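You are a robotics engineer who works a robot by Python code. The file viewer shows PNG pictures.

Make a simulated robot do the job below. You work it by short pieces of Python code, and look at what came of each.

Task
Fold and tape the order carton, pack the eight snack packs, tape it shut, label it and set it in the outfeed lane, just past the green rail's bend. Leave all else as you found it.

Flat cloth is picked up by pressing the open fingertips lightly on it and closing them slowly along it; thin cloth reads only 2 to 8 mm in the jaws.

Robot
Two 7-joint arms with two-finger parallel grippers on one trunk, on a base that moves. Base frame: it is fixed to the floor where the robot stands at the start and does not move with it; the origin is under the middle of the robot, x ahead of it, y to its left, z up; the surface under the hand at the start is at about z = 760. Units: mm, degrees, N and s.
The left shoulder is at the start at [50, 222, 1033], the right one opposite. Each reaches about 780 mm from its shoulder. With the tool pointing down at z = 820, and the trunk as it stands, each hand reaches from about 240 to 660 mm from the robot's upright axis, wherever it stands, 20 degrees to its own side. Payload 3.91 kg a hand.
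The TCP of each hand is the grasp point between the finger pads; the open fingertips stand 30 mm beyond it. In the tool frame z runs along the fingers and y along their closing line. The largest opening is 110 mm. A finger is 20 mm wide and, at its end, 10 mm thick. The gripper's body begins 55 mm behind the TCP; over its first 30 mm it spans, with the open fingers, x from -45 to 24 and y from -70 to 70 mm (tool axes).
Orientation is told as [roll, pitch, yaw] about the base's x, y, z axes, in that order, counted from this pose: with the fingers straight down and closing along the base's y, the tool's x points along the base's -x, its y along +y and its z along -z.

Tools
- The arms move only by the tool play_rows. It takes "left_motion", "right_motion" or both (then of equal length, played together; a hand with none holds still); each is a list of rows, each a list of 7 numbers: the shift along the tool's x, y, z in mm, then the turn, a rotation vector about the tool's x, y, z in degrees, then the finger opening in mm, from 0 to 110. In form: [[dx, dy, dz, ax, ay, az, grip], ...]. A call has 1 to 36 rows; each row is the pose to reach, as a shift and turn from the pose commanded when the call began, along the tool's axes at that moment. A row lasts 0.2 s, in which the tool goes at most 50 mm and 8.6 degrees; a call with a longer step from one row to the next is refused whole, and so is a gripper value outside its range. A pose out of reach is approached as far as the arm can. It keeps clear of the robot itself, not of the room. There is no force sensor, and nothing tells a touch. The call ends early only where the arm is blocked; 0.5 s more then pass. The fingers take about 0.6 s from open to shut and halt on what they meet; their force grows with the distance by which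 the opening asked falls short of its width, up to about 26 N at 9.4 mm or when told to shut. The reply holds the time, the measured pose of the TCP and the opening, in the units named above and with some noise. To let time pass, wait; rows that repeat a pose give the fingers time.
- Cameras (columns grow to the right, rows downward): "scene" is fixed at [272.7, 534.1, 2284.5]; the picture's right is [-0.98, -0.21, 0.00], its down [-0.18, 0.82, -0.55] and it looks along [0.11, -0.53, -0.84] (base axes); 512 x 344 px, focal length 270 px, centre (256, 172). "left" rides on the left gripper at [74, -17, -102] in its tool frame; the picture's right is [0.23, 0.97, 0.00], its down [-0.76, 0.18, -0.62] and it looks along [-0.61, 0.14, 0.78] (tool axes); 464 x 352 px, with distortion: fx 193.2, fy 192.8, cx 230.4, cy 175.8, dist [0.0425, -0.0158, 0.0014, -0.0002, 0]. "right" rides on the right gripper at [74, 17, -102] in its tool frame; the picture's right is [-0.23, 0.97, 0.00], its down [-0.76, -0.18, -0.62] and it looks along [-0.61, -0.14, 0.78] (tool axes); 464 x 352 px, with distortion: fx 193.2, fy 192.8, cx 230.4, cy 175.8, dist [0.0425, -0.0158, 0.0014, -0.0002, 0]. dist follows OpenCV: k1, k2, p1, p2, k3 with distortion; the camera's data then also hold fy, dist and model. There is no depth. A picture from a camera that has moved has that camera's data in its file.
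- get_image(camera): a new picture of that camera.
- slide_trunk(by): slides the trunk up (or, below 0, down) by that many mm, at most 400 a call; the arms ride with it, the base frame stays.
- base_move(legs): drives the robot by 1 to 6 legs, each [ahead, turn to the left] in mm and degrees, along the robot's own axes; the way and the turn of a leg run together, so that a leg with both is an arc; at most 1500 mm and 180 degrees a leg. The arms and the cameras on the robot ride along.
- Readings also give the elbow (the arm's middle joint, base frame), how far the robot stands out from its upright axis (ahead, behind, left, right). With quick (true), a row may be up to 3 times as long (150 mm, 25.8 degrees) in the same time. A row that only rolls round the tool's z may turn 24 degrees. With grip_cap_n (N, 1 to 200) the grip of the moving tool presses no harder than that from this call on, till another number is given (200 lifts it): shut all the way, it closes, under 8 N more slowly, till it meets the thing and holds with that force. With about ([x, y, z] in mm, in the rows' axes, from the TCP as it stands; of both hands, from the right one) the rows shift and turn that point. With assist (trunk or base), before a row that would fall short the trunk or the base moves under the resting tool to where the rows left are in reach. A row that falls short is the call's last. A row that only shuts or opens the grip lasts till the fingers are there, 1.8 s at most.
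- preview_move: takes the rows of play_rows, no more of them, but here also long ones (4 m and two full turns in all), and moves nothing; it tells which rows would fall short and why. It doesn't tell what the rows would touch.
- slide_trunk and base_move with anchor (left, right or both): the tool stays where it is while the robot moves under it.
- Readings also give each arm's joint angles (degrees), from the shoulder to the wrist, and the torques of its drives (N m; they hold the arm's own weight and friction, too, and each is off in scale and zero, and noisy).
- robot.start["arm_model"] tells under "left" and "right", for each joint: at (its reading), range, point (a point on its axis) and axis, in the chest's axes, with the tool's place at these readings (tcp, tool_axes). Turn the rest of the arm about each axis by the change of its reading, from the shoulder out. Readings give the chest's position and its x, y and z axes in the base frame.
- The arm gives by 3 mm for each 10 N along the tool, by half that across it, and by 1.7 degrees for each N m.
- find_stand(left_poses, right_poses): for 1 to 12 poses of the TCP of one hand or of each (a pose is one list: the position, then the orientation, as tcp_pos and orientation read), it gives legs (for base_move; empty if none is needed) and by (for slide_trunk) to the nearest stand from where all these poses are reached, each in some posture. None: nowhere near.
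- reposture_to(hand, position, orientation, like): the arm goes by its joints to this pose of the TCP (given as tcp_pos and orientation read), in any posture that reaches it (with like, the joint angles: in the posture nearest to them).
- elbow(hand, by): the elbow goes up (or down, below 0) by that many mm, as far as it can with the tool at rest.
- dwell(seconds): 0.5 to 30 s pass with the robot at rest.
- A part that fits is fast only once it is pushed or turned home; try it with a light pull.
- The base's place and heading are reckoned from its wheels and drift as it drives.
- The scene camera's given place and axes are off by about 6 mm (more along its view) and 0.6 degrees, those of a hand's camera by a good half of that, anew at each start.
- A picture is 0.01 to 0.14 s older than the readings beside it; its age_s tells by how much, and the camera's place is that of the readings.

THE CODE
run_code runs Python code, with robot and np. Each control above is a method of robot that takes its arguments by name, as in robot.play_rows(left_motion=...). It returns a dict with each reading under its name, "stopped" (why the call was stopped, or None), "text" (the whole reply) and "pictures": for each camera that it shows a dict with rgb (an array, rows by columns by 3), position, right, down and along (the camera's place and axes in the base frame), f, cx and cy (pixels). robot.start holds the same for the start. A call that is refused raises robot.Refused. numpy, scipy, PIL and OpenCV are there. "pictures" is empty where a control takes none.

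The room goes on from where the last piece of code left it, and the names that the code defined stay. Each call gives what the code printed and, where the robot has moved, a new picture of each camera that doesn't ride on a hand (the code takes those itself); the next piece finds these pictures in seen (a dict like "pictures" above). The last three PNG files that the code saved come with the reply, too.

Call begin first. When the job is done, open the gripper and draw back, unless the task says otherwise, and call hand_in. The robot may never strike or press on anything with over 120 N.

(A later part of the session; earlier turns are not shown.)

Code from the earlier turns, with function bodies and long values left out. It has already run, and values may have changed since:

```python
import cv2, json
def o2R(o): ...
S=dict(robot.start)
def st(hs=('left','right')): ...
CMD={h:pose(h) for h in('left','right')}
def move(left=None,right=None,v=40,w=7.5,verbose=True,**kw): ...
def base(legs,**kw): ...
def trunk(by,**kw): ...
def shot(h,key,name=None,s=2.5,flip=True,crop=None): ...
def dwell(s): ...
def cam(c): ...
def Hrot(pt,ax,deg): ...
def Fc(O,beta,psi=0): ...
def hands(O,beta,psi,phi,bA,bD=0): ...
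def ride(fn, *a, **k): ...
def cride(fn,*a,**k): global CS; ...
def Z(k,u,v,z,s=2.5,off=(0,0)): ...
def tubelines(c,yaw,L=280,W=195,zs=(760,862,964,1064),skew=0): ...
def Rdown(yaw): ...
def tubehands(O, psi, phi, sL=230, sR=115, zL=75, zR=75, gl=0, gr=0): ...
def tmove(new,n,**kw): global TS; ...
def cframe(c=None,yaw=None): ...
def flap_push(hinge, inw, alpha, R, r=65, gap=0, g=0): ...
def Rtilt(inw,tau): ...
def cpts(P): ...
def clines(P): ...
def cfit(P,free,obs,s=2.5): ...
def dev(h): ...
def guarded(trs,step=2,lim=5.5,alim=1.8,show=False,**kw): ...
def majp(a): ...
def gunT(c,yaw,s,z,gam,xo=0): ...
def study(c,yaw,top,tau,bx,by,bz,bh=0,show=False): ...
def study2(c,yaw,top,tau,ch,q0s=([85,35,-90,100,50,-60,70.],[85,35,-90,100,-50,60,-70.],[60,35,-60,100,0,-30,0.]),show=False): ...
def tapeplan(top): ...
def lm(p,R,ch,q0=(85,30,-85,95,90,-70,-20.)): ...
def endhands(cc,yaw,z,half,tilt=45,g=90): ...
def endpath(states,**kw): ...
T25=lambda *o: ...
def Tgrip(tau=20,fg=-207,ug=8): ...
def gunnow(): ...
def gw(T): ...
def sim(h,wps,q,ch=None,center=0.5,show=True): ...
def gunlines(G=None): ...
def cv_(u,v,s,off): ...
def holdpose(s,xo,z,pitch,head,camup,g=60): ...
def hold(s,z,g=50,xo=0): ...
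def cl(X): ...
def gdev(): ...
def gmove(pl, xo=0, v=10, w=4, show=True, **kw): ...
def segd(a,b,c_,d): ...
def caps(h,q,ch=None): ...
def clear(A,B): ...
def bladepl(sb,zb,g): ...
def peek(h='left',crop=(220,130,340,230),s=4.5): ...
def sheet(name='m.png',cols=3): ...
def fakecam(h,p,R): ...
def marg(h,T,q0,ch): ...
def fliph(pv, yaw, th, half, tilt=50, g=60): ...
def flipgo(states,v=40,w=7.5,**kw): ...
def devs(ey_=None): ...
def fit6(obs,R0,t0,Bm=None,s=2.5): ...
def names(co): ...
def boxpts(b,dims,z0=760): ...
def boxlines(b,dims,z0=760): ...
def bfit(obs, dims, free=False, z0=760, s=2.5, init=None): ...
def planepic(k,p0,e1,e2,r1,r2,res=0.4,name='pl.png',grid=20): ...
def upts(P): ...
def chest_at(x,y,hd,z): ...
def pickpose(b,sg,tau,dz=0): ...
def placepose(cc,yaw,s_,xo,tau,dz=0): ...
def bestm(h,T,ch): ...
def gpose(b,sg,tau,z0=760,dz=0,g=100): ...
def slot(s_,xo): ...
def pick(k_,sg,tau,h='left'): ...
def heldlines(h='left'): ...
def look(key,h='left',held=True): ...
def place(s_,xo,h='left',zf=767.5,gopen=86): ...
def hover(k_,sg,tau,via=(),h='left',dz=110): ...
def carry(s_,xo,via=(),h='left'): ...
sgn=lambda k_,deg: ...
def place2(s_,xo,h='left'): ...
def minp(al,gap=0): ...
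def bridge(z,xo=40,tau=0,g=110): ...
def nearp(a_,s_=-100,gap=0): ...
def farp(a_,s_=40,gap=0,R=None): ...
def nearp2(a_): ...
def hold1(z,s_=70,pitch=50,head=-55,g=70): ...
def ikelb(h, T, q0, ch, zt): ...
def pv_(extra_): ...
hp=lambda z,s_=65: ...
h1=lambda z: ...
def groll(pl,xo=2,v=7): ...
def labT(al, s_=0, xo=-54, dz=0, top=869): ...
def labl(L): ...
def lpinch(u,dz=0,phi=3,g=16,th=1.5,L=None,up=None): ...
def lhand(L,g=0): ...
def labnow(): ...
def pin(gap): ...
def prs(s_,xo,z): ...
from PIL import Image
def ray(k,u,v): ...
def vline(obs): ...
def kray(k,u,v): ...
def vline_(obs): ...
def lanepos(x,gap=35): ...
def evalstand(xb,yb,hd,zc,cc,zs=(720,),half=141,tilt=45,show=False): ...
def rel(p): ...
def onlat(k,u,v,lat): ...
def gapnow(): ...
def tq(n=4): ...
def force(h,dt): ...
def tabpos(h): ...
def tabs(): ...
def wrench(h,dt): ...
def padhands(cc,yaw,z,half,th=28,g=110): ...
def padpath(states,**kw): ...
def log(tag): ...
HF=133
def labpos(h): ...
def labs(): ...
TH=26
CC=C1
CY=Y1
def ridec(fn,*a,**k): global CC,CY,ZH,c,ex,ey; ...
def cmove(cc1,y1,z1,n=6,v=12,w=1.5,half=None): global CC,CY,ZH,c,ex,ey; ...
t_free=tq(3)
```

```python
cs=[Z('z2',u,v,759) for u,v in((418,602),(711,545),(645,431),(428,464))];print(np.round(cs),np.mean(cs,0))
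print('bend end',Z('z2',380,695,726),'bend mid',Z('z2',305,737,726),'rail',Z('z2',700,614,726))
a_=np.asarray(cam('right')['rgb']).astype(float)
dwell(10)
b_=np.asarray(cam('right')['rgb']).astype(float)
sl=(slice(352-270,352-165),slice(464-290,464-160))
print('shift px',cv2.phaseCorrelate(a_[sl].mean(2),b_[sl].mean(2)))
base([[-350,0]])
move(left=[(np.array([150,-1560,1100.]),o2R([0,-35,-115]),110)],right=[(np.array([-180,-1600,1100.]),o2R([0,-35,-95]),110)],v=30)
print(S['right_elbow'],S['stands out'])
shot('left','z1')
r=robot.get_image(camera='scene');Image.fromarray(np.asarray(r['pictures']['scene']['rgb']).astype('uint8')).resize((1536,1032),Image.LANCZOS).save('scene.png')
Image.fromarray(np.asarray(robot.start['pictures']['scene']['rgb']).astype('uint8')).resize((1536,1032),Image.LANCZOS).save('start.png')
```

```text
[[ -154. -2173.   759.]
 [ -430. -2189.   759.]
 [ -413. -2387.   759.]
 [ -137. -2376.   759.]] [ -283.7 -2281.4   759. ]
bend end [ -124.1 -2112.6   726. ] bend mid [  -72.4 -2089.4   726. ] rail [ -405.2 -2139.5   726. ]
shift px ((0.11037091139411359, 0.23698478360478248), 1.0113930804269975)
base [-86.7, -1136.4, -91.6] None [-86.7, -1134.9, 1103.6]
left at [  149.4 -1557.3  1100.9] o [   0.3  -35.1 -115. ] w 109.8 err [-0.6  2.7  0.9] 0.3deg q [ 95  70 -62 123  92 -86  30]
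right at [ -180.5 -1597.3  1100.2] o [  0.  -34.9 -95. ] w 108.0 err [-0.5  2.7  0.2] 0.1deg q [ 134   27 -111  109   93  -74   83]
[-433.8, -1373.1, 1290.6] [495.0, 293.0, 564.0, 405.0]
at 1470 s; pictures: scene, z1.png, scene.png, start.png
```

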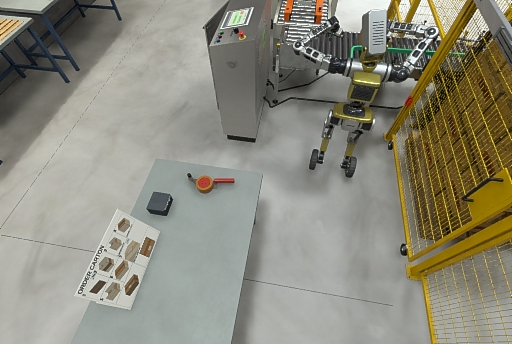

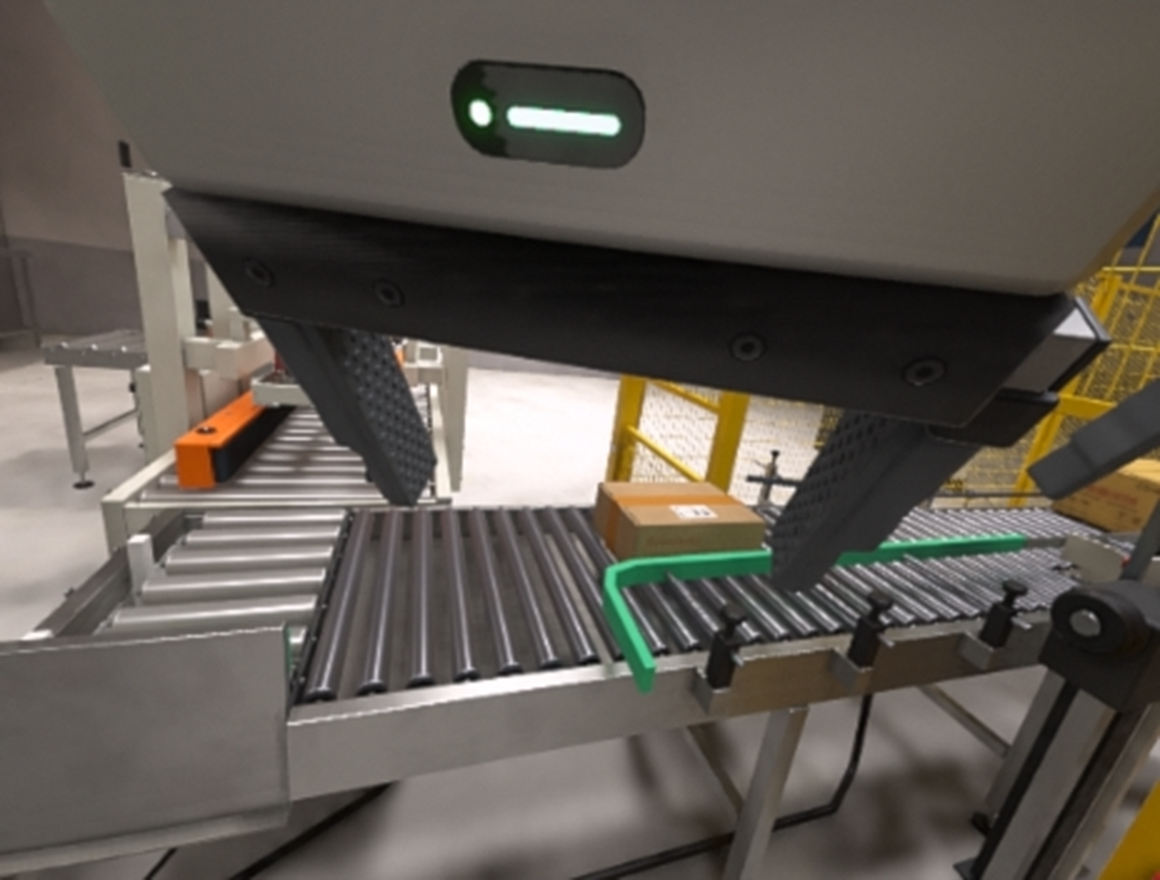

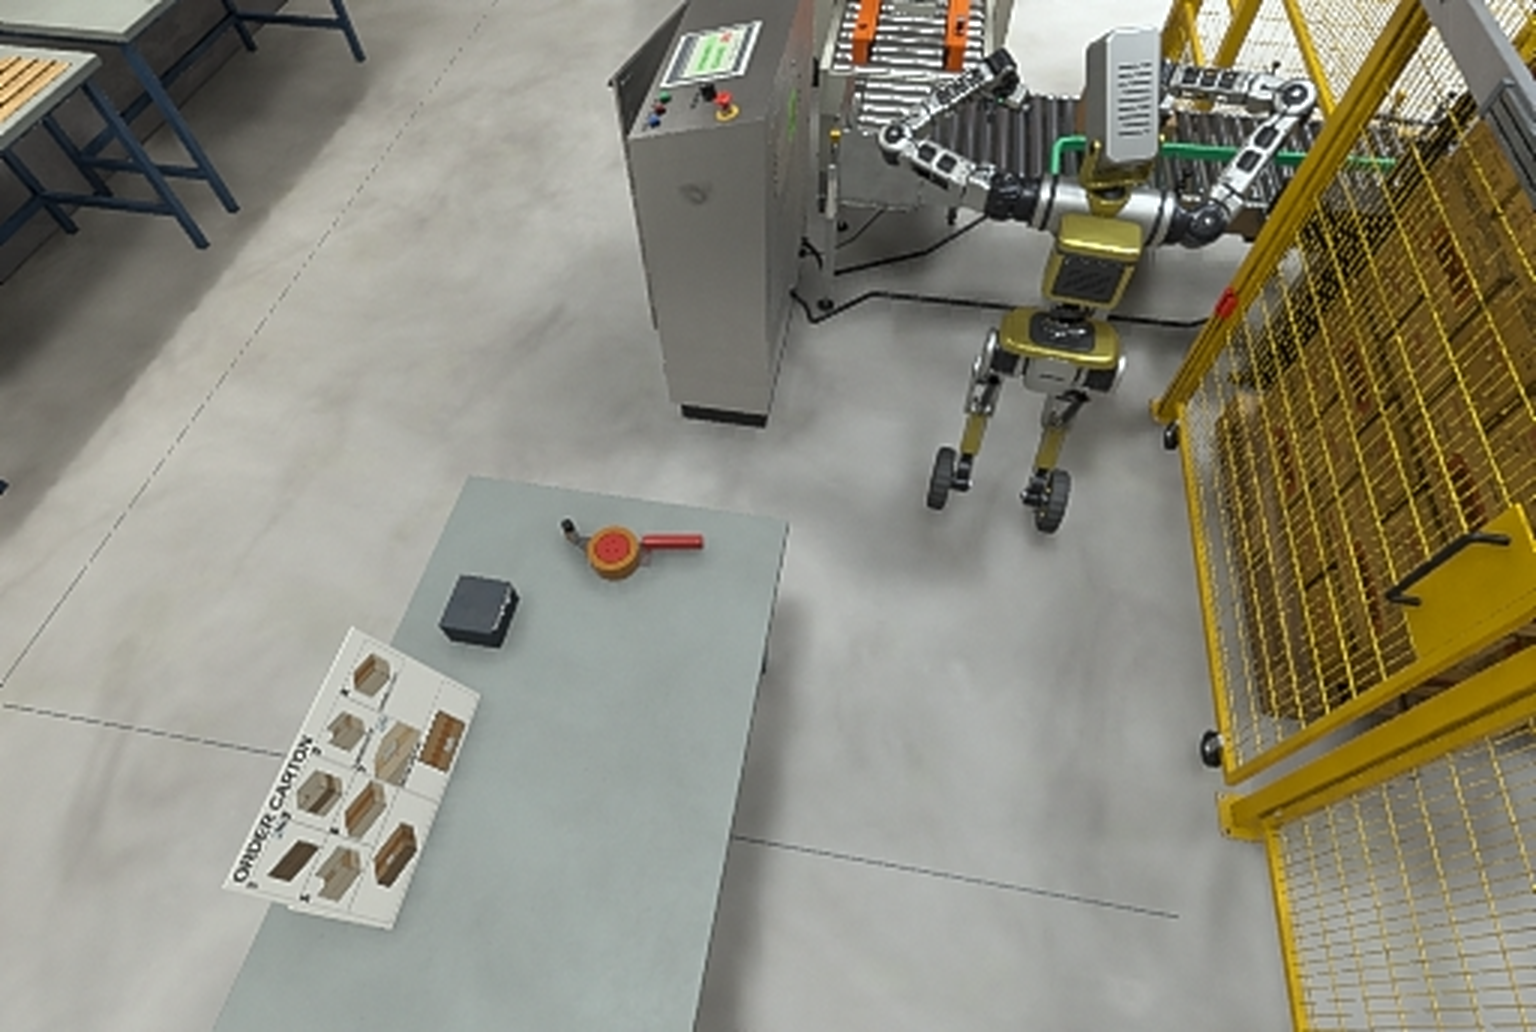

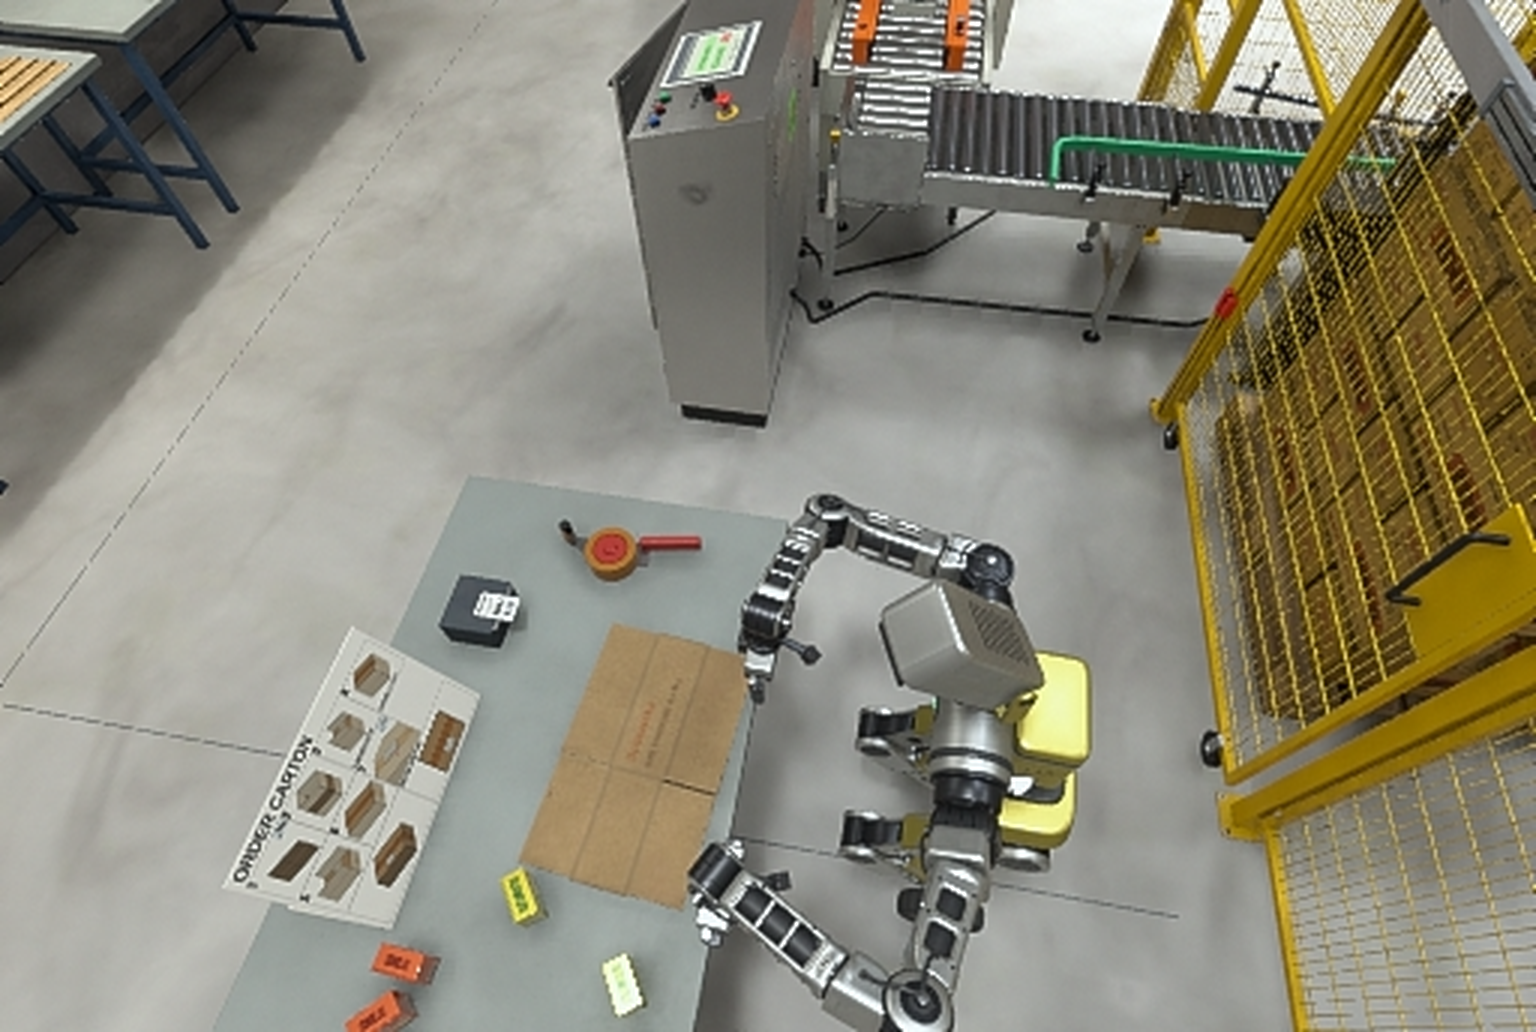

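Request:
hand_in()

```text
Handed in.
```

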